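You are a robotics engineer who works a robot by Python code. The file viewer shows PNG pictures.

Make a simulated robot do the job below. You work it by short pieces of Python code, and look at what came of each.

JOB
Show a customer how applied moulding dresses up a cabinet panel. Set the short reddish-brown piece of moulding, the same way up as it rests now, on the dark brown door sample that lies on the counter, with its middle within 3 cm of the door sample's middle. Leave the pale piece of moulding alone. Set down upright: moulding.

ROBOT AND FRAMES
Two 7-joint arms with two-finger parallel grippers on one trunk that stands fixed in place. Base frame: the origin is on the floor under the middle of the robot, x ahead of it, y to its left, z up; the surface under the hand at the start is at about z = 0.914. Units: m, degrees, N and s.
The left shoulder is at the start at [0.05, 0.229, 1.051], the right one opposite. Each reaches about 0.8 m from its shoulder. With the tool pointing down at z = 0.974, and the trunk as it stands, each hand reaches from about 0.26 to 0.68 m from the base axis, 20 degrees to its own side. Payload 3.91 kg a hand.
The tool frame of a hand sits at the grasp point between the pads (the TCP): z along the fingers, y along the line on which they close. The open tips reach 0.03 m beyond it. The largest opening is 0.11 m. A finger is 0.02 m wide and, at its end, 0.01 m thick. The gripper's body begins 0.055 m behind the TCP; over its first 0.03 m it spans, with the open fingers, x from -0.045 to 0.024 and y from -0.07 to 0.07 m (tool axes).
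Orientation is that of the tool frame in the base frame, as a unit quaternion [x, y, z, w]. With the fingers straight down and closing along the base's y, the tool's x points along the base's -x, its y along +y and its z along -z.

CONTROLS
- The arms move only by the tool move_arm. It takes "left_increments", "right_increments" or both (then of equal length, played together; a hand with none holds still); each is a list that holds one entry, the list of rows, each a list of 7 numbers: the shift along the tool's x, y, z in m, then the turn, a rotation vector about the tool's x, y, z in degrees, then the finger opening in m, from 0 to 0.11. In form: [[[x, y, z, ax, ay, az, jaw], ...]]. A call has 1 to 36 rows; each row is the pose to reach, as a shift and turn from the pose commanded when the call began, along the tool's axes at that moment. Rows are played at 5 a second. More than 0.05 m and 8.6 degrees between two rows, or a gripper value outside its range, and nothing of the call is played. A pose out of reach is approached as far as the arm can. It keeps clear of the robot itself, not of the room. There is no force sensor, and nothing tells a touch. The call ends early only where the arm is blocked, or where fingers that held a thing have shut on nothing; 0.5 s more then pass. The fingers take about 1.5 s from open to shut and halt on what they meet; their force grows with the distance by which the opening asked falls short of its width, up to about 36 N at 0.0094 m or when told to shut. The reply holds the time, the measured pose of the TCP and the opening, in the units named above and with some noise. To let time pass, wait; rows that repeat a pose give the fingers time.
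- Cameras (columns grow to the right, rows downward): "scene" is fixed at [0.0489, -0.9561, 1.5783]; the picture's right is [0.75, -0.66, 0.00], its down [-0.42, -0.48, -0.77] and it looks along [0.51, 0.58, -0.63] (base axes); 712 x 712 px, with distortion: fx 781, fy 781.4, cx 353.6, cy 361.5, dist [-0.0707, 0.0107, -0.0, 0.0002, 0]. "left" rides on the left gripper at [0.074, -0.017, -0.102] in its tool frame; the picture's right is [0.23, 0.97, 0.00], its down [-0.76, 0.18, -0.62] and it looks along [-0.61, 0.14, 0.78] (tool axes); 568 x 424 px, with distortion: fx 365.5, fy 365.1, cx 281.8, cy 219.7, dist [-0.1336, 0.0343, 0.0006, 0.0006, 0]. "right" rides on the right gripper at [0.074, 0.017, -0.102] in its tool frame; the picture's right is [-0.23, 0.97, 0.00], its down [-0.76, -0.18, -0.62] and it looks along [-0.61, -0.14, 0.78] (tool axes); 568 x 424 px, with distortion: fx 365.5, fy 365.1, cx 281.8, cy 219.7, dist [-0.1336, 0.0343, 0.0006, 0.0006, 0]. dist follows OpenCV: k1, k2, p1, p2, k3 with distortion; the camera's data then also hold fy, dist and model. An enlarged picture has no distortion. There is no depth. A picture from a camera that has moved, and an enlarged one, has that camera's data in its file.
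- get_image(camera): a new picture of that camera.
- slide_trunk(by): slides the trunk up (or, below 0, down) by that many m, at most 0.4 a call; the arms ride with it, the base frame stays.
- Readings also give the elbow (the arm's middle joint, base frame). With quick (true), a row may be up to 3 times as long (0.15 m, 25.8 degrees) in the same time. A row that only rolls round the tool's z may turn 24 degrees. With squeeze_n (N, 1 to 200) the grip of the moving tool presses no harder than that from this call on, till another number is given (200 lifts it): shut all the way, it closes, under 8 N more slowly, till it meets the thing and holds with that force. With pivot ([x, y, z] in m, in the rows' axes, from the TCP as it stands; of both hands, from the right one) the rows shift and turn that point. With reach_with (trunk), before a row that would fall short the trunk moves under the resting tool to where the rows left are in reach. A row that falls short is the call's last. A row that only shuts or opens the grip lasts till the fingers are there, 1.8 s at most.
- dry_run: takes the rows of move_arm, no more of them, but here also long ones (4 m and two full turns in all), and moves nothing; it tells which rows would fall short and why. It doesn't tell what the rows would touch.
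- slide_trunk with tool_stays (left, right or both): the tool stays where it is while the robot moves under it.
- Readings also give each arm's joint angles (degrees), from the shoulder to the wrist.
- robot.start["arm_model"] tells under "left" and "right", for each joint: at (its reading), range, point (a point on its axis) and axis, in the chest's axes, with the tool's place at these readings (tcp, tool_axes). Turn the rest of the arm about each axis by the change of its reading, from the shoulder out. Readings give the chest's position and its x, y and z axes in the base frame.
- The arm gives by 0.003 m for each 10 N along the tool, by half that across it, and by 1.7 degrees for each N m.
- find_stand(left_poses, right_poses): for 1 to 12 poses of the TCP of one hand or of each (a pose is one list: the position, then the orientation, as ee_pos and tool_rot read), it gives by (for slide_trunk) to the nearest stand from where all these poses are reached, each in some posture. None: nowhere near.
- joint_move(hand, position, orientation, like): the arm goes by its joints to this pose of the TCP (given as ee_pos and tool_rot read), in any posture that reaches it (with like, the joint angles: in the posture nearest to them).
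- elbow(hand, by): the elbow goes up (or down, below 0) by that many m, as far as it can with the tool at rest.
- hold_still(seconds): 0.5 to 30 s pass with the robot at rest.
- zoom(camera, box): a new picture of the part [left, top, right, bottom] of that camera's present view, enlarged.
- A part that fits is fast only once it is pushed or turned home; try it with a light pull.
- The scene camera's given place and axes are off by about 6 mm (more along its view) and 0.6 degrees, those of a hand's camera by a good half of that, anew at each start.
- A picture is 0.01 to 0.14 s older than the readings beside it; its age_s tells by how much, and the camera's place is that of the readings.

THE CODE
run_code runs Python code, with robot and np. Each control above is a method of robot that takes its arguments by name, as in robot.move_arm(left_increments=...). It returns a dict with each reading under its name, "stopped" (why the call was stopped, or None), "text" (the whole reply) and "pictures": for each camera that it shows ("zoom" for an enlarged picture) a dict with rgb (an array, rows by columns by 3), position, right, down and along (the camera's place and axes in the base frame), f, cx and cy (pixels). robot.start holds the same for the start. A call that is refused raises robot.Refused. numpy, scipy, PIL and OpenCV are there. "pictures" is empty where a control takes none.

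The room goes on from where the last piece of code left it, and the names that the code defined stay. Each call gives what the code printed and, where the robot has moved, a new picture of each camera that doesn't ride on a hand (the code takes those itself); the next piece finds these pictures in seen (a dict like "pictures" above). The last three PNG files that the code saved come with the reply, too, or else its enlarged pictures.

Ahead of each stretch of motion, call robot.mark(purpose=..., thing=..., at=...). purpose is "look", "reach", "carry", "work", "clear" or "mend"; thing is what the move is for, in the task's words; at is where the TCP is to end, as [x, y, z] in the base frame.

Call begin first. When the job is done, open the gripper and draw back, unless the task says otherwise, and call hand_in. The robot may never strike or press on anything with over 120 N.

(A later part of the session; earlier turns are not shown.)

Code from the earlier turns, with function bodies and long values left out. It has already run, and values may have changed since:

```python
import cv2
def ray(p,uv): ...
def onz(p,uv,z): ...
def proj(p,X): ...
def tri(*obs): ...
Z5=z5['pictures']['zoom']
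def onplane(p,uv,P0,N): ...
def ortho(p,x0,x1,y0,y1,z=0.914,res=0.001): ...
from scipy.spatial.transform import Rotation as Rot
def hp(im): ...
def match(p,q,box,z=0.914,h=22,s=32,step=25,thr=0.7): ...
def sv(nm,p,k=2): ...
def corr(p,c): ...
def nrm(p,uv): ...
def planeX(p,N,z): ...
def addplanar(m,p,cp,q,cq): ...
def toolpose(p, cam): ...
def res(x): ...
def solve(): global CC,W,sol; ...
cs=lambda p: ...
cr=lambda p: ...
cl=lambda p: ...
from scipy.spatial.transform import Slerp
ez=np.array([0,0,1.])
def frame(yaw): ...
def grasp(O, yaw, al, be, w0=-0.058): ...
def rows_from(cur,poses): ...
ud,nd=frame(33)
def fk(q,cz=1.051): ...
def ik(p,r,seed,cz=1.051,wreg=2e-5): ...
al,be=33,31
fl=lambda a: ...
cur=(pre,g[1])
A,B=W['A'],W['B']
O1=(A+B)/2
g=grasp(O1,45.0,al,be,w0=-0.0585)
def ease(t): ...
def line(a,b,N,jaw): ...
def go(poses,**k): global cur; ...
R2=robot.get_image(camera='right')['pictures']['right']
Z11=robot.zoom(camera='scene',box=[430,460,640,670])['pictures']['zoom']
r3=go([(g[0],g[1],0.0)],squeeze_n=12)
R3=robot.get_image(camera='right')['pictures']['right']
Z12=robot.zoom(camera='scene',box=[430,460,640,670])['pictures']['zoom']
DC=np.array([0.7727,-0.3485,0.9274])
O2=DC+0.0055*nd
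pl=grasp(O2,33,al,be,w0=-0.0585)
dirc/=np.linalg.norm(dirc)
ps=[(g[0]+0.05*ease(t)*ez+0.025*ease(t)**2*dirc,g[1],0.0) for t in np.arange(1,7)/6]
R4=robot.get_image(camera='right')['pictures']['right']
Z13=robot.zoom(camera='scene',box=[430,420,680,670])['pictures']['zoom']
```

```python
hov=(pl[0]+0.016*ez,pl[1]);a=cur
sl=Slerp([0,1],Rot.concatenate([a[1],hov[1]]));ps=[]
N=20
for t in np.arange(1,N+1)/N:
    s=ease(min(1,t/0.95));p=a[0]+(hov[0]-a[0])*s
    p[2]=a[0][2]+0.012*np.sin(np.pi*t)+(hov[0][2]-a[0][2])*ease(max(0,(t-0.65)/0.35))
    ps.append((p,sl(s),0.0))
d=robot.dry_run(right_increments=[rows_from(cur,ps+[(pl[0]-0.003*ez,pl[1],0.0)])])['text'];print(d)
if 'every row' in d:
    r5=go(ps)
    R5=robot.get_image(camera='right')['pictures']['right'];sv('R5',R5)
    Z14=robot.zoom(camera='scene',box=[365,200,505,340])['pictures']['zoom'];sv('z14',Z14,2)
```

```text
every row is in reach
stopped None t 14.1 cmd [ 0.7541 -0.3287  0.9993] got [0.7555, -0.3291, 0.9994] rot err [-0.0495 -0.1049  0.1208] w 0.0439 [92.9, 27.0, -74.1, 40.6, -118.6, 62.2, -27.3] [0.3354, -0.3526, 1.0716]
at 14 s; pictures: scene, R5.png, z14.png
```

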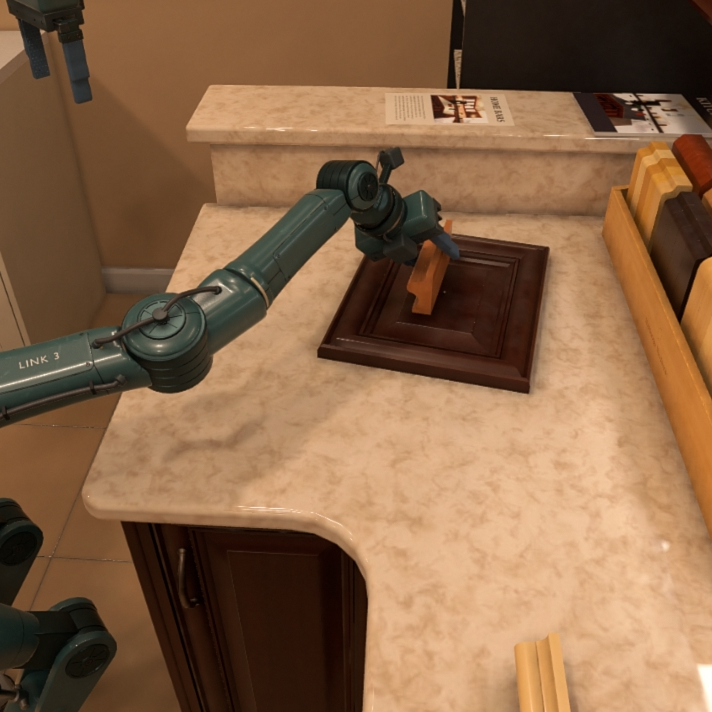

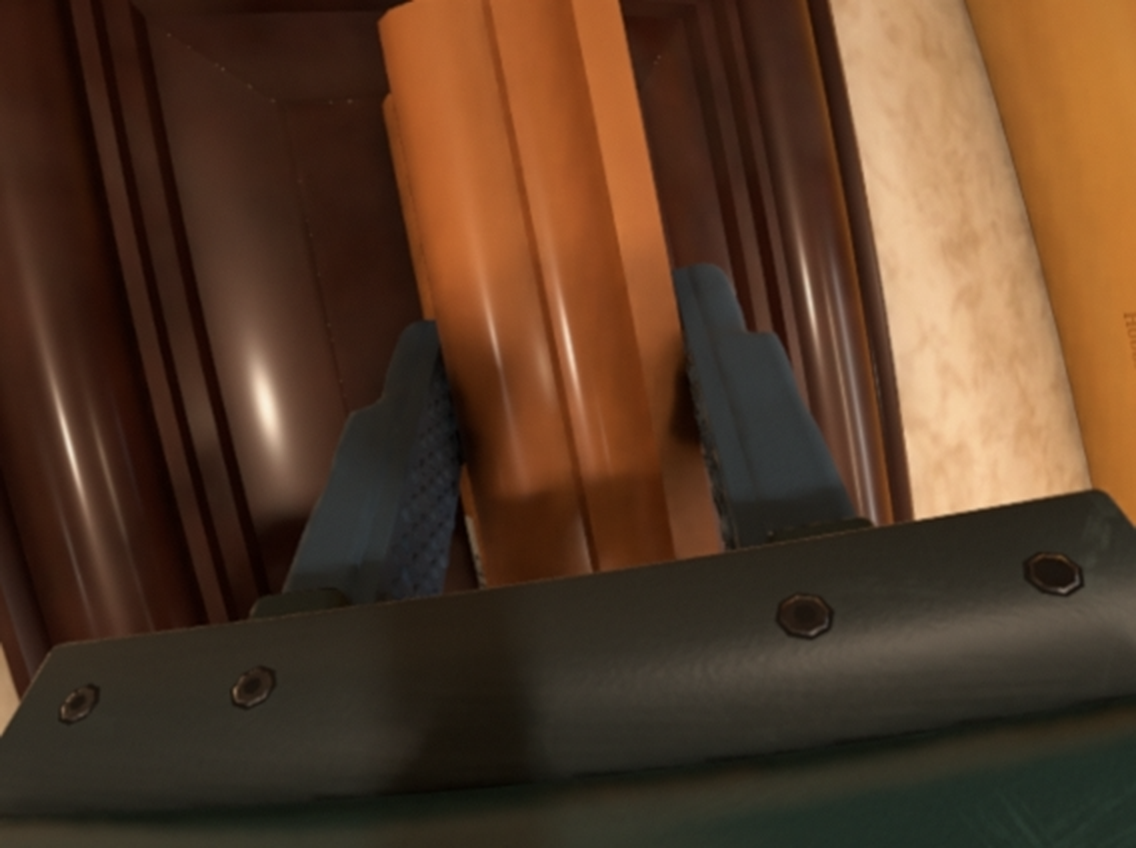

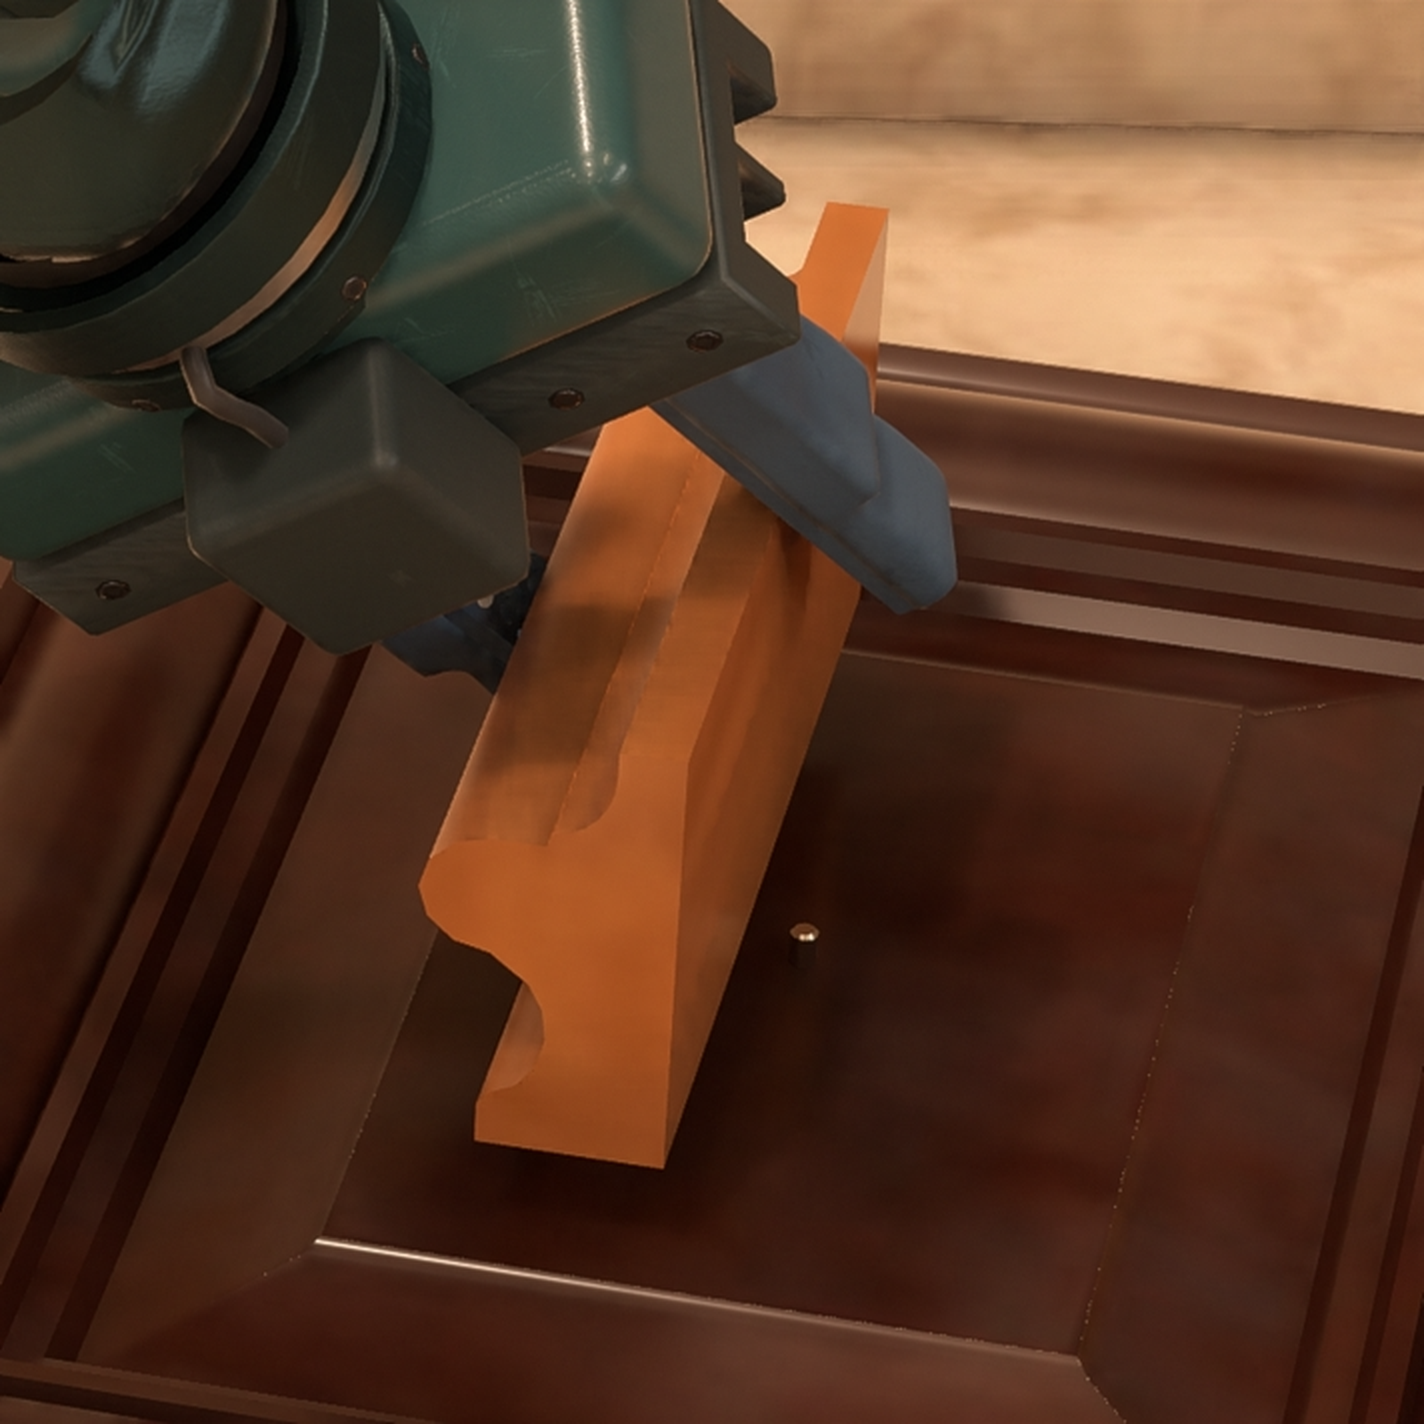

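```python
zb=0.9143+(r5['right_ee_pos'][2]-r3['right_ee_pos'][2]);print('bottom z',zb)
pin=onz(cs(Z14),(402,465.5),W['pintop'][2]);print(pin)
for nm,uv,z in (('near back bottom',(664,1168),zb),('near front bottom',(475,1141),zb),('far back top',(888,209),zb+.064),('near back top',(688,765),zb+.064)):
    X=onz(cs(Z14),np.array(uv)/2,z);print(nm,round((X-pin)@ud,4),round((X-pin)@nd,4))
print('panel far corner',tri((cs(Z5),(214,166.5)),(cr(R5),(141,52.5))))
```

```text
bottom z 0.945
[ 0.7726 -0.3486  0.933 ]
near back bottom -0.0775 0.0059
near front bottom -0.0781 0.0317
far back top 0.0725 0.0065
near back top -0.0767 0.0068
panel far corner (array([ 0.813 , -0.2605,  0.9282]), [np.float64(0.0004289096520067005), np.float64(0.00042890965200690885)])
at 14 s; pictures: none, as the robot has not moved
```

```python
dn=(cur[0]-0.0175*ez-0.0013*nd+0.002*ud,cur[1])
robot.mark(purpose='carry',thing='short reddish-brown piece of moulding',at=fl(dn[0]))
r6=go(line(cur,dn,6,0.0))
R6=robot.get_image(camera='right')['pictures']['right'];sv('R6',R6)
Z15=robot.zoom(camera='scene',box=[365,200,505,340])['pictures']['zoom'];sv('z15',Z15,2)
```

```text
stopped None t 15.4 cmd [ 0.7565 -0.3287  0.9818] got [0.7567, -0.3295, 0.9843] rot err [-0.1481  0.1303  0.1259] w 0.0439 [91.4, 27.3, -74.4, 41.2, -119.0, 60.7, -26.6] [0.3355, -0.3541, 1.0642]
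at 15 s; pictures: scene, R6.png, z15.png
```

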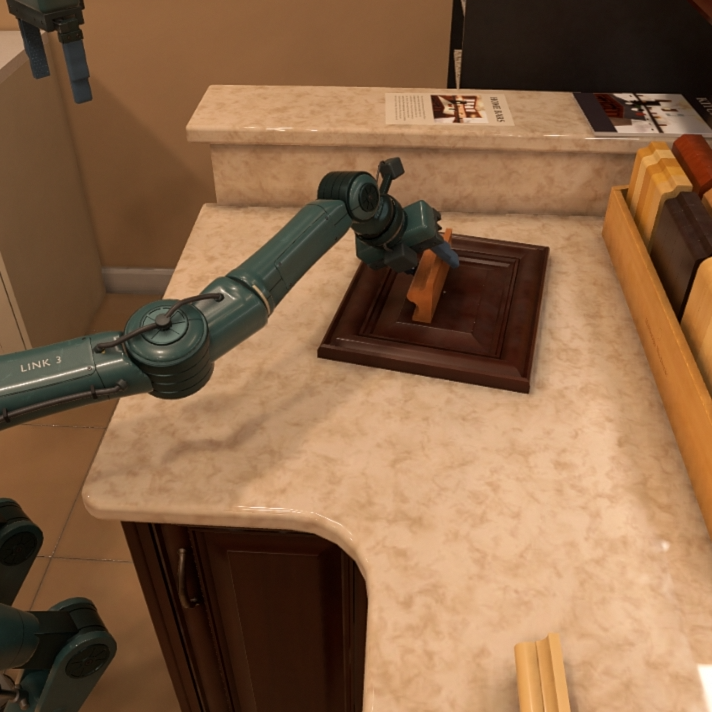

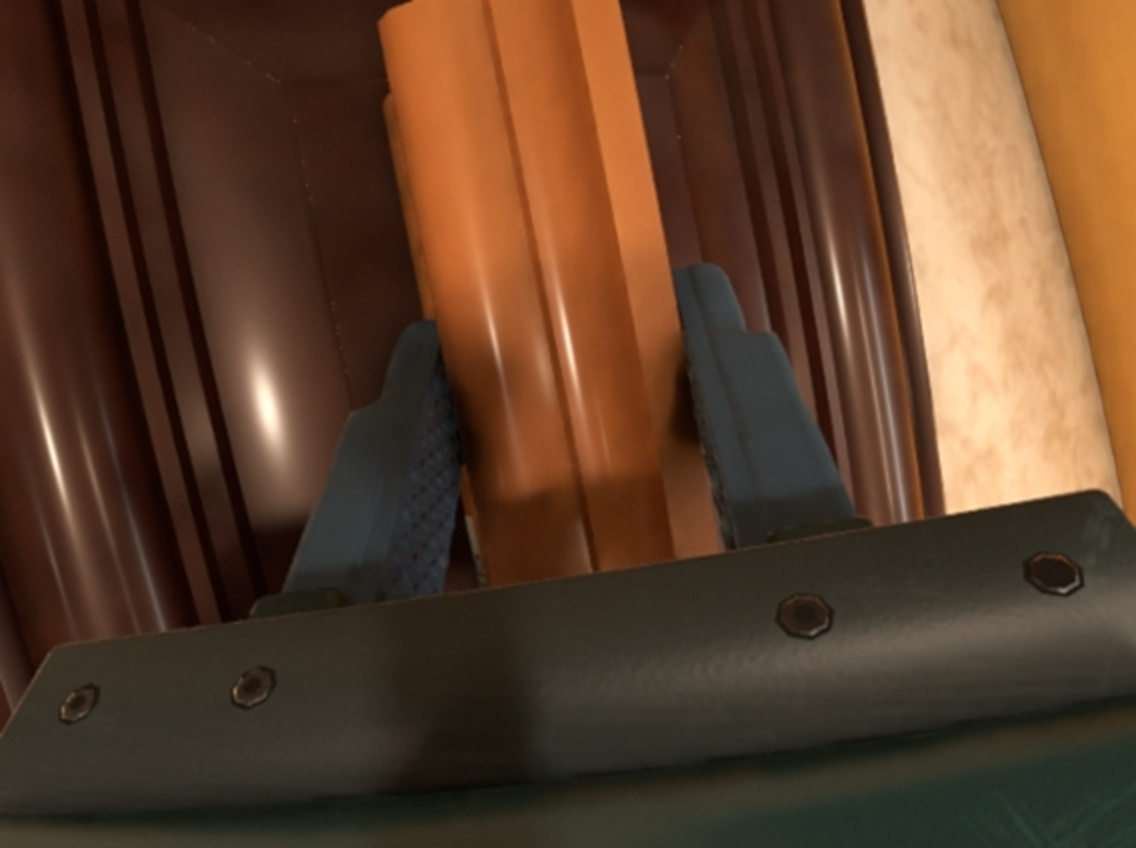

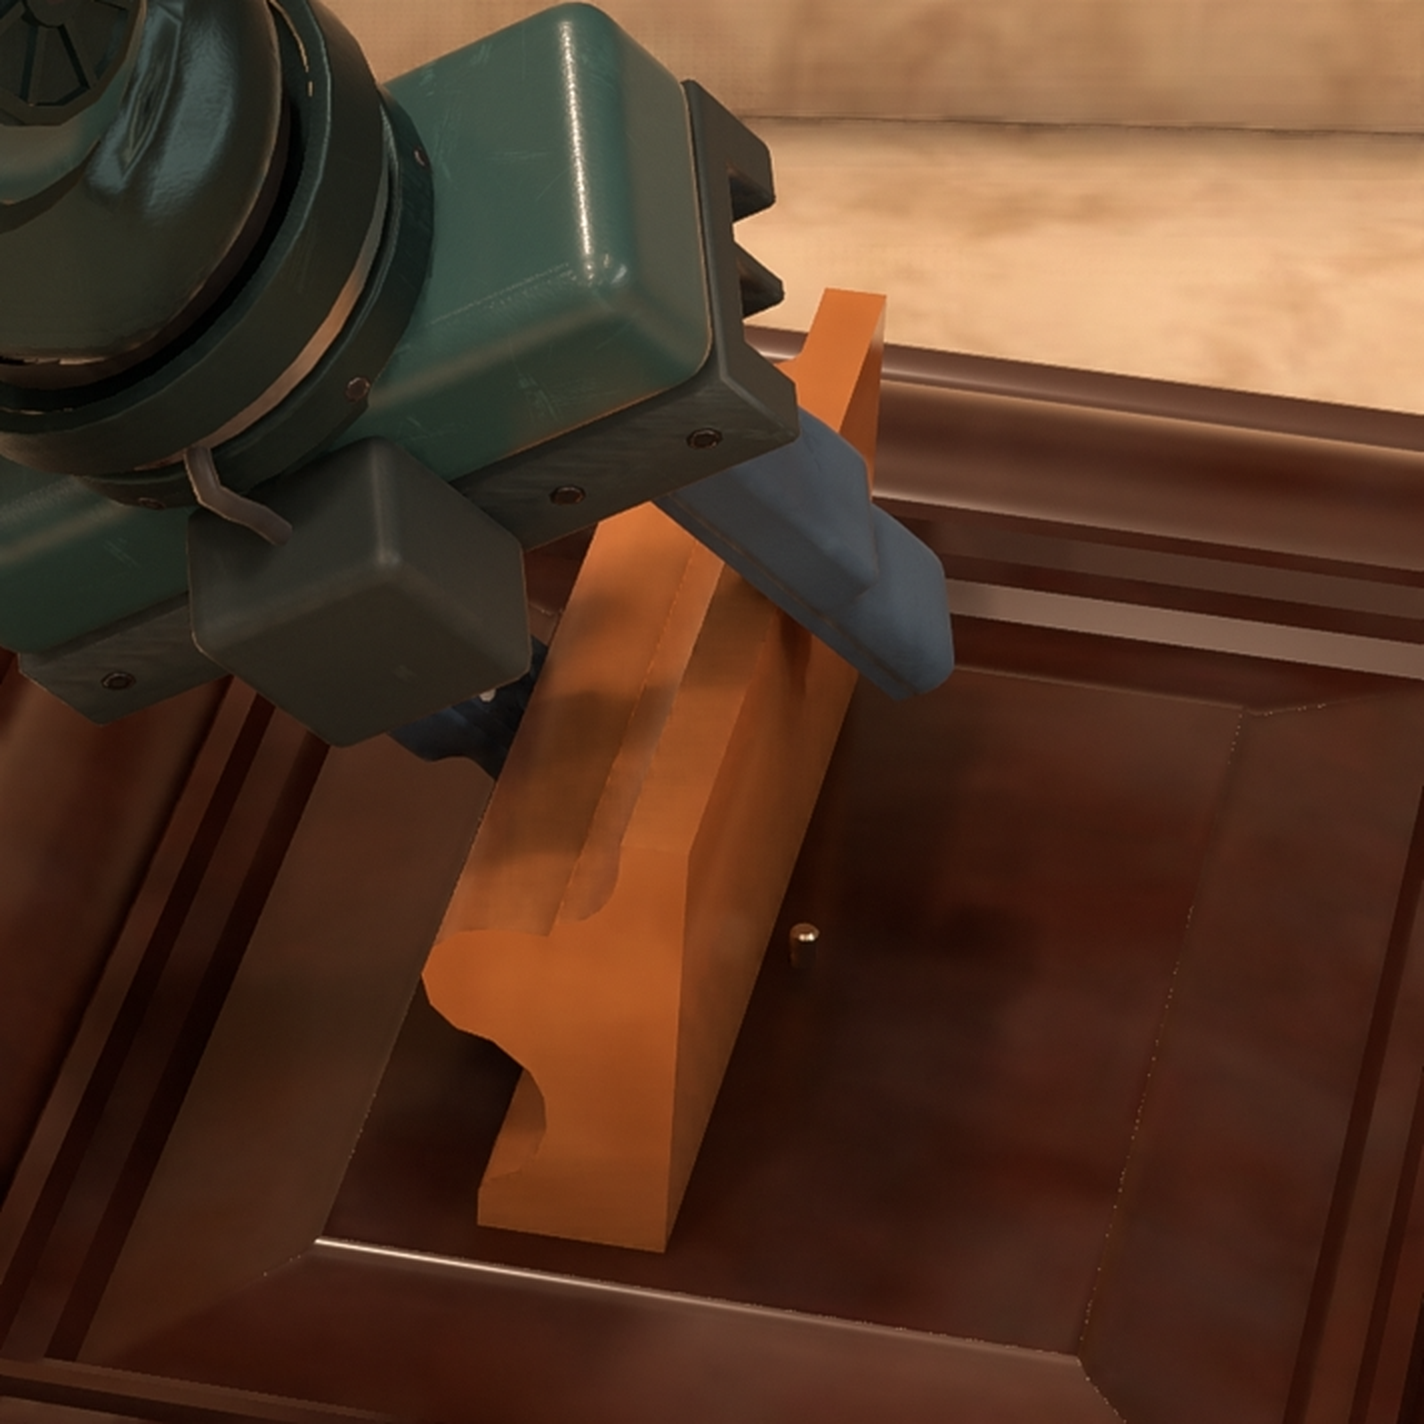

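```python
rr=robot.get_image(camera='right');R6b=rr['pictures']['right']
for P_ in (R3,R4,R5,R6,R6b):print(toolpose(P_,1)[0])
print('panel far corners',tri((cs(Z5),(214,166.5)),(cr(R6),(142.5,42.5))),tri((cs(Z5),(613,223)),(cr(R6),(333,38.5))))
# shift of the moulding in the hand picture
def sh(a,b,bx):
    f=lambda p:cv2.resize(p['rgb'][bx[1]:bx[3],bx[0]:bx[2],0].astype('f4'),None,fx=4,fy=4,interpolation=cv2.INTER_CUBIC)
    M=np.eye(2,3,dtype='f4');return cv2.findTransformECC(f(a),f(b),M,cv2.MOTION_TRANSLATION)[1][:,2]/4
print(sh(R5,R6,(180,0,215,60)))
for z in (0.9278,0.930):
    X=onz(cs(Z15),(332.5,626),z);print(z,(X-pin)@ud,(X-pin)@nd)
```

```text
[ 0.4729 -0.7277  0.9707]
[ 0.4883 -0.707   1.0209]
[ 0.7564 -0.3283  0.9993]
[ 0.7579 -0.328   0.9835]
[ 0.7579 -0.328   0.9835]
panel far corners (array([ 0.8128, -0.2603,  0.9281]), [np.float64(0.0001144550724486891), np.float64(0.00011445507244850487)]) (array([ 0.8691, -0.3479,  0.9285]), [np.float64(1.4036649984831758e-05), np.float64(1.403664998495103e-05)])
[ 0.172  -0.2414]
0.9278 -0.0732020639529174 0.005521340755784721
0.93 -0.07611277047006224 0.005086373144821202
at 15 s; pictures: none, as the robot has not moved
```

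```python
for P_,Z_,uvs in ((R3,Z12,[(350,75),(418,512)]),(R5,Z14,[(444,104.5),(344,382.5)]),(R6,Z15,[(443,147.5),(344,427.5)])):
    o,a_=ray(cr(P_),(309.5,0.5));_,b_=ray(cr(P_),(358.5,275));N_=np.cross(a_,b_)
    print([onplane(cs(Z_),uv,o,N_) for uv in uvs])
```

```text
[array([ 0.5425, -0.6871,  0.9801]), array([ 0.4368, -0.7928,  0.9791])]
[array([ 0.8285, -0.305 ,  1.0101]), array([ 0.7044, -0.385 ,  1.0092])]
[array([ 0.8313, -0.3036,  0.9943]), array([ 0.7069, -0.3838,  0.9935])]
at 15 s; pictures: none, as the robot has not moved
```

```python
s_=(cur[0]-0.001*ez,cur[1]);back=(s_[0]-cur[1].apply([-0.035,0,0.14]),cur[1])
robot.mark(purpose='clear',thing='short reddish-brown piece of moulding',at=fl(back[0]))
r7=go([(s_[0],s_[1],0.0),(s_[0],s_[1],0.064)])
if r7['right_width']>0.058 and not r7['stopped']:
    ps=line(cur,back,10,0.064)
    ps=[(p,r,0.064 if i<5 else 0.09) for i,(p,r,j) in enumerate(ps)]
    r8=go(ps)
R8=robot.get_image(camera='right')['pictures']['right'];sv('R8',R8)
Z16=robot.zoom(camera='scene',box=[300,180,570,450])['pictures']['zoom'];sv('z16',Z16,2)
```

```text
stopped None t 16.2 cmd [ 0.7565 -0.3287  0.9808] got [0.7554, -0.3278, 0.981] rot err [-0.1481  0.1303  0.1259] w 0.064 [91.1, 27.5, -74.5, 41.6, -119.1, 60.6, -26.3] [0.3344, -0.3558, 1.0611]
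stopped None t 18.4 cmd [ 0.6802 -0.2886  1.0966] got [0.68, -0.2877, 1.0971] rot err [-0.0119  0.1904  0.0639] w 0.0899 [101.1, 35.4, -73.1, 66.2, -118.7, 79.9, -14.2] [0.3094, -0.3933, 1.1093]
at 18 s; pictures: scene, R8.png, z16.png
```

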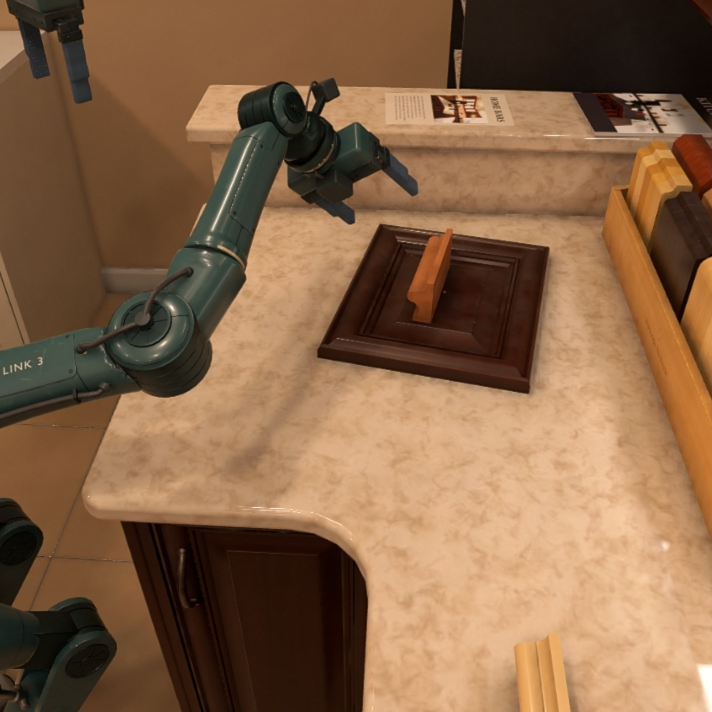

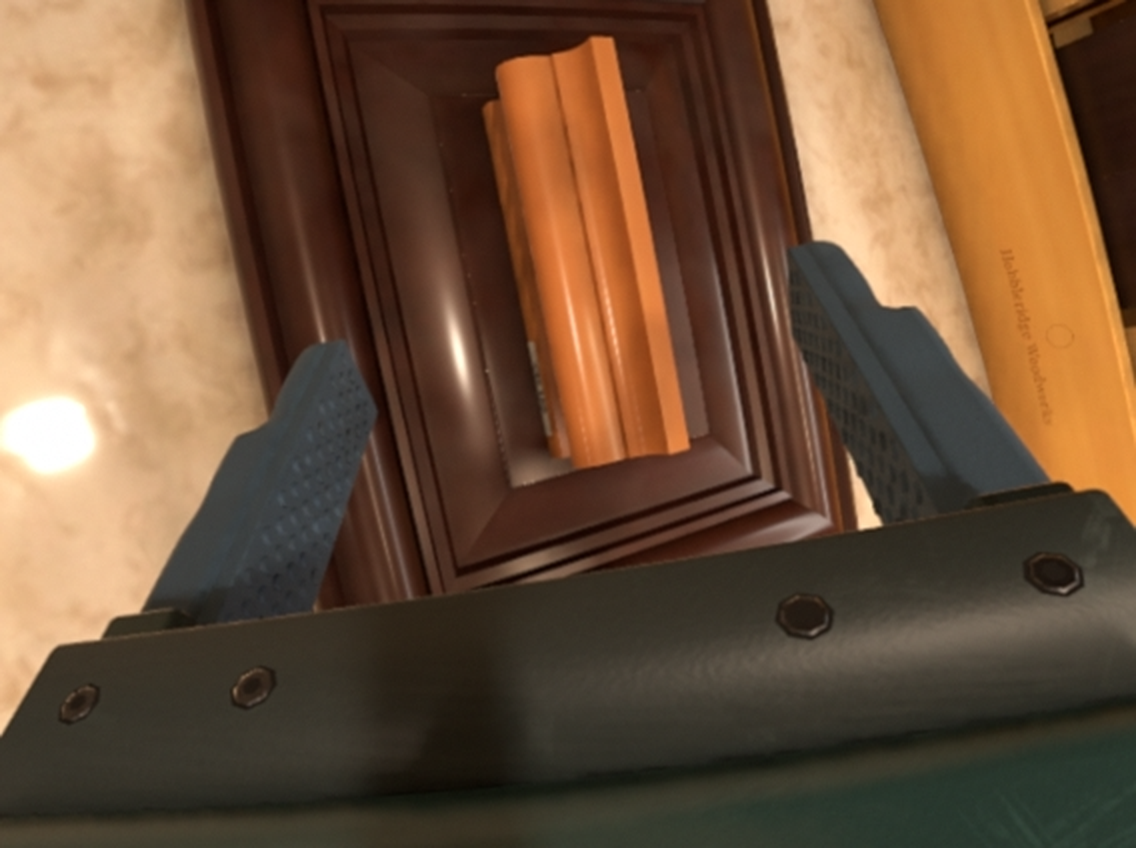

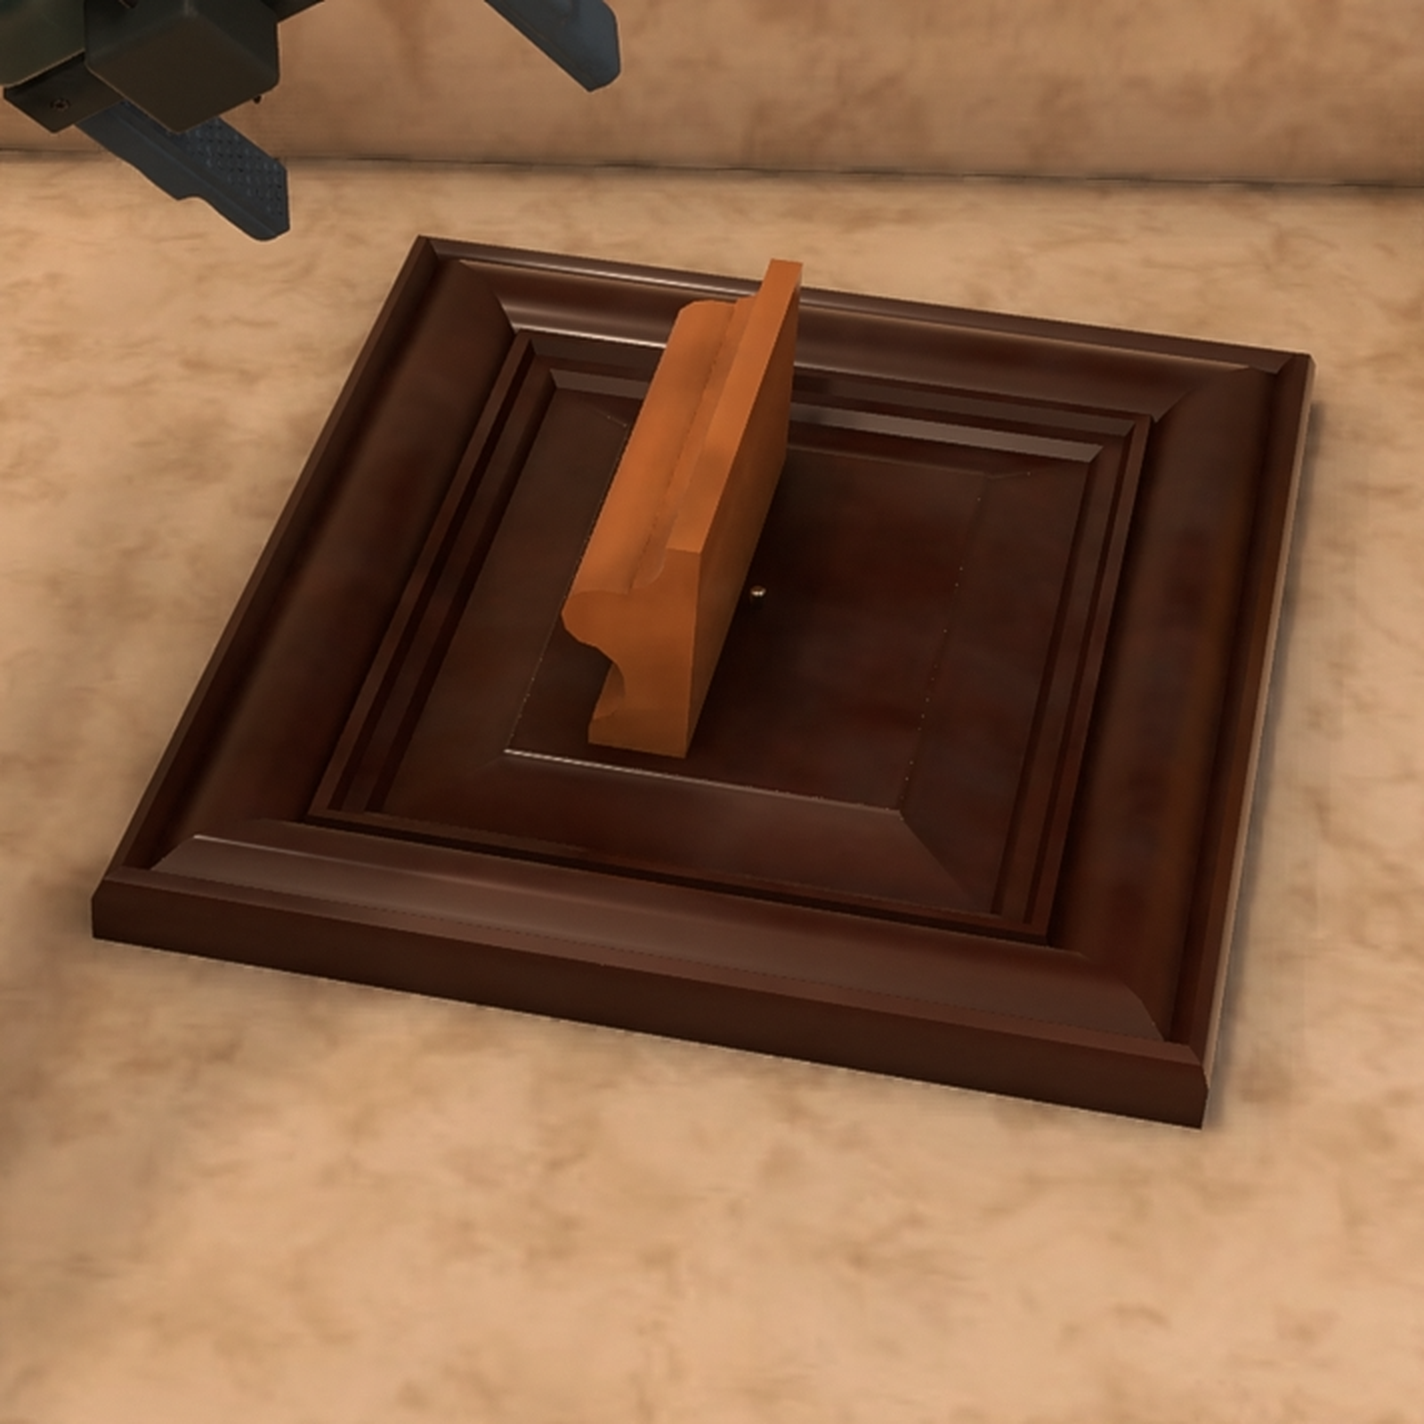

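```python
Af=tri((cs(Z16),(350.5,276)),(cr(R8),(345,225)));Bf=tri((cs(Z16),(401,131.5)),(cr(R8),(306.5,18.5)));print(Af,Bf)
mid=(Af[0]+Bf[0])/2+0.0175*nd
dc=np.array([onz(cs(Z16),uv,W['dtop'][2]) for uv in [(58,433),(213,118),(650,176),(596,523)]]).mean(0)
print(mid,dc,pin,np.linalg.norm((mid-dc)[:2]),np.linalg.norm((mid-pin)[:2]))
```

```text
(array([ 0.7075, -0.3845,  0.9932]), [np.float64(8.883047698192382e-05), np.float64(8.883047698174706e-05)]) (array([ 0.8339, -0.3025,  0.9926]), [np.float64(0.0003464219839006599), np.float64(0.00034642198390052076)])
[ 0.7612 -0.3288  0.9929] [ 0.7717 -0.3496  0.9348] [ 0.7726 -0.3486  0.933 ] 0.02323768372358515 0.02287579544723826
at 18 s; pictures: none, as the robot has not moved
```

Request:
hand_in()

```text
Handed in.
```

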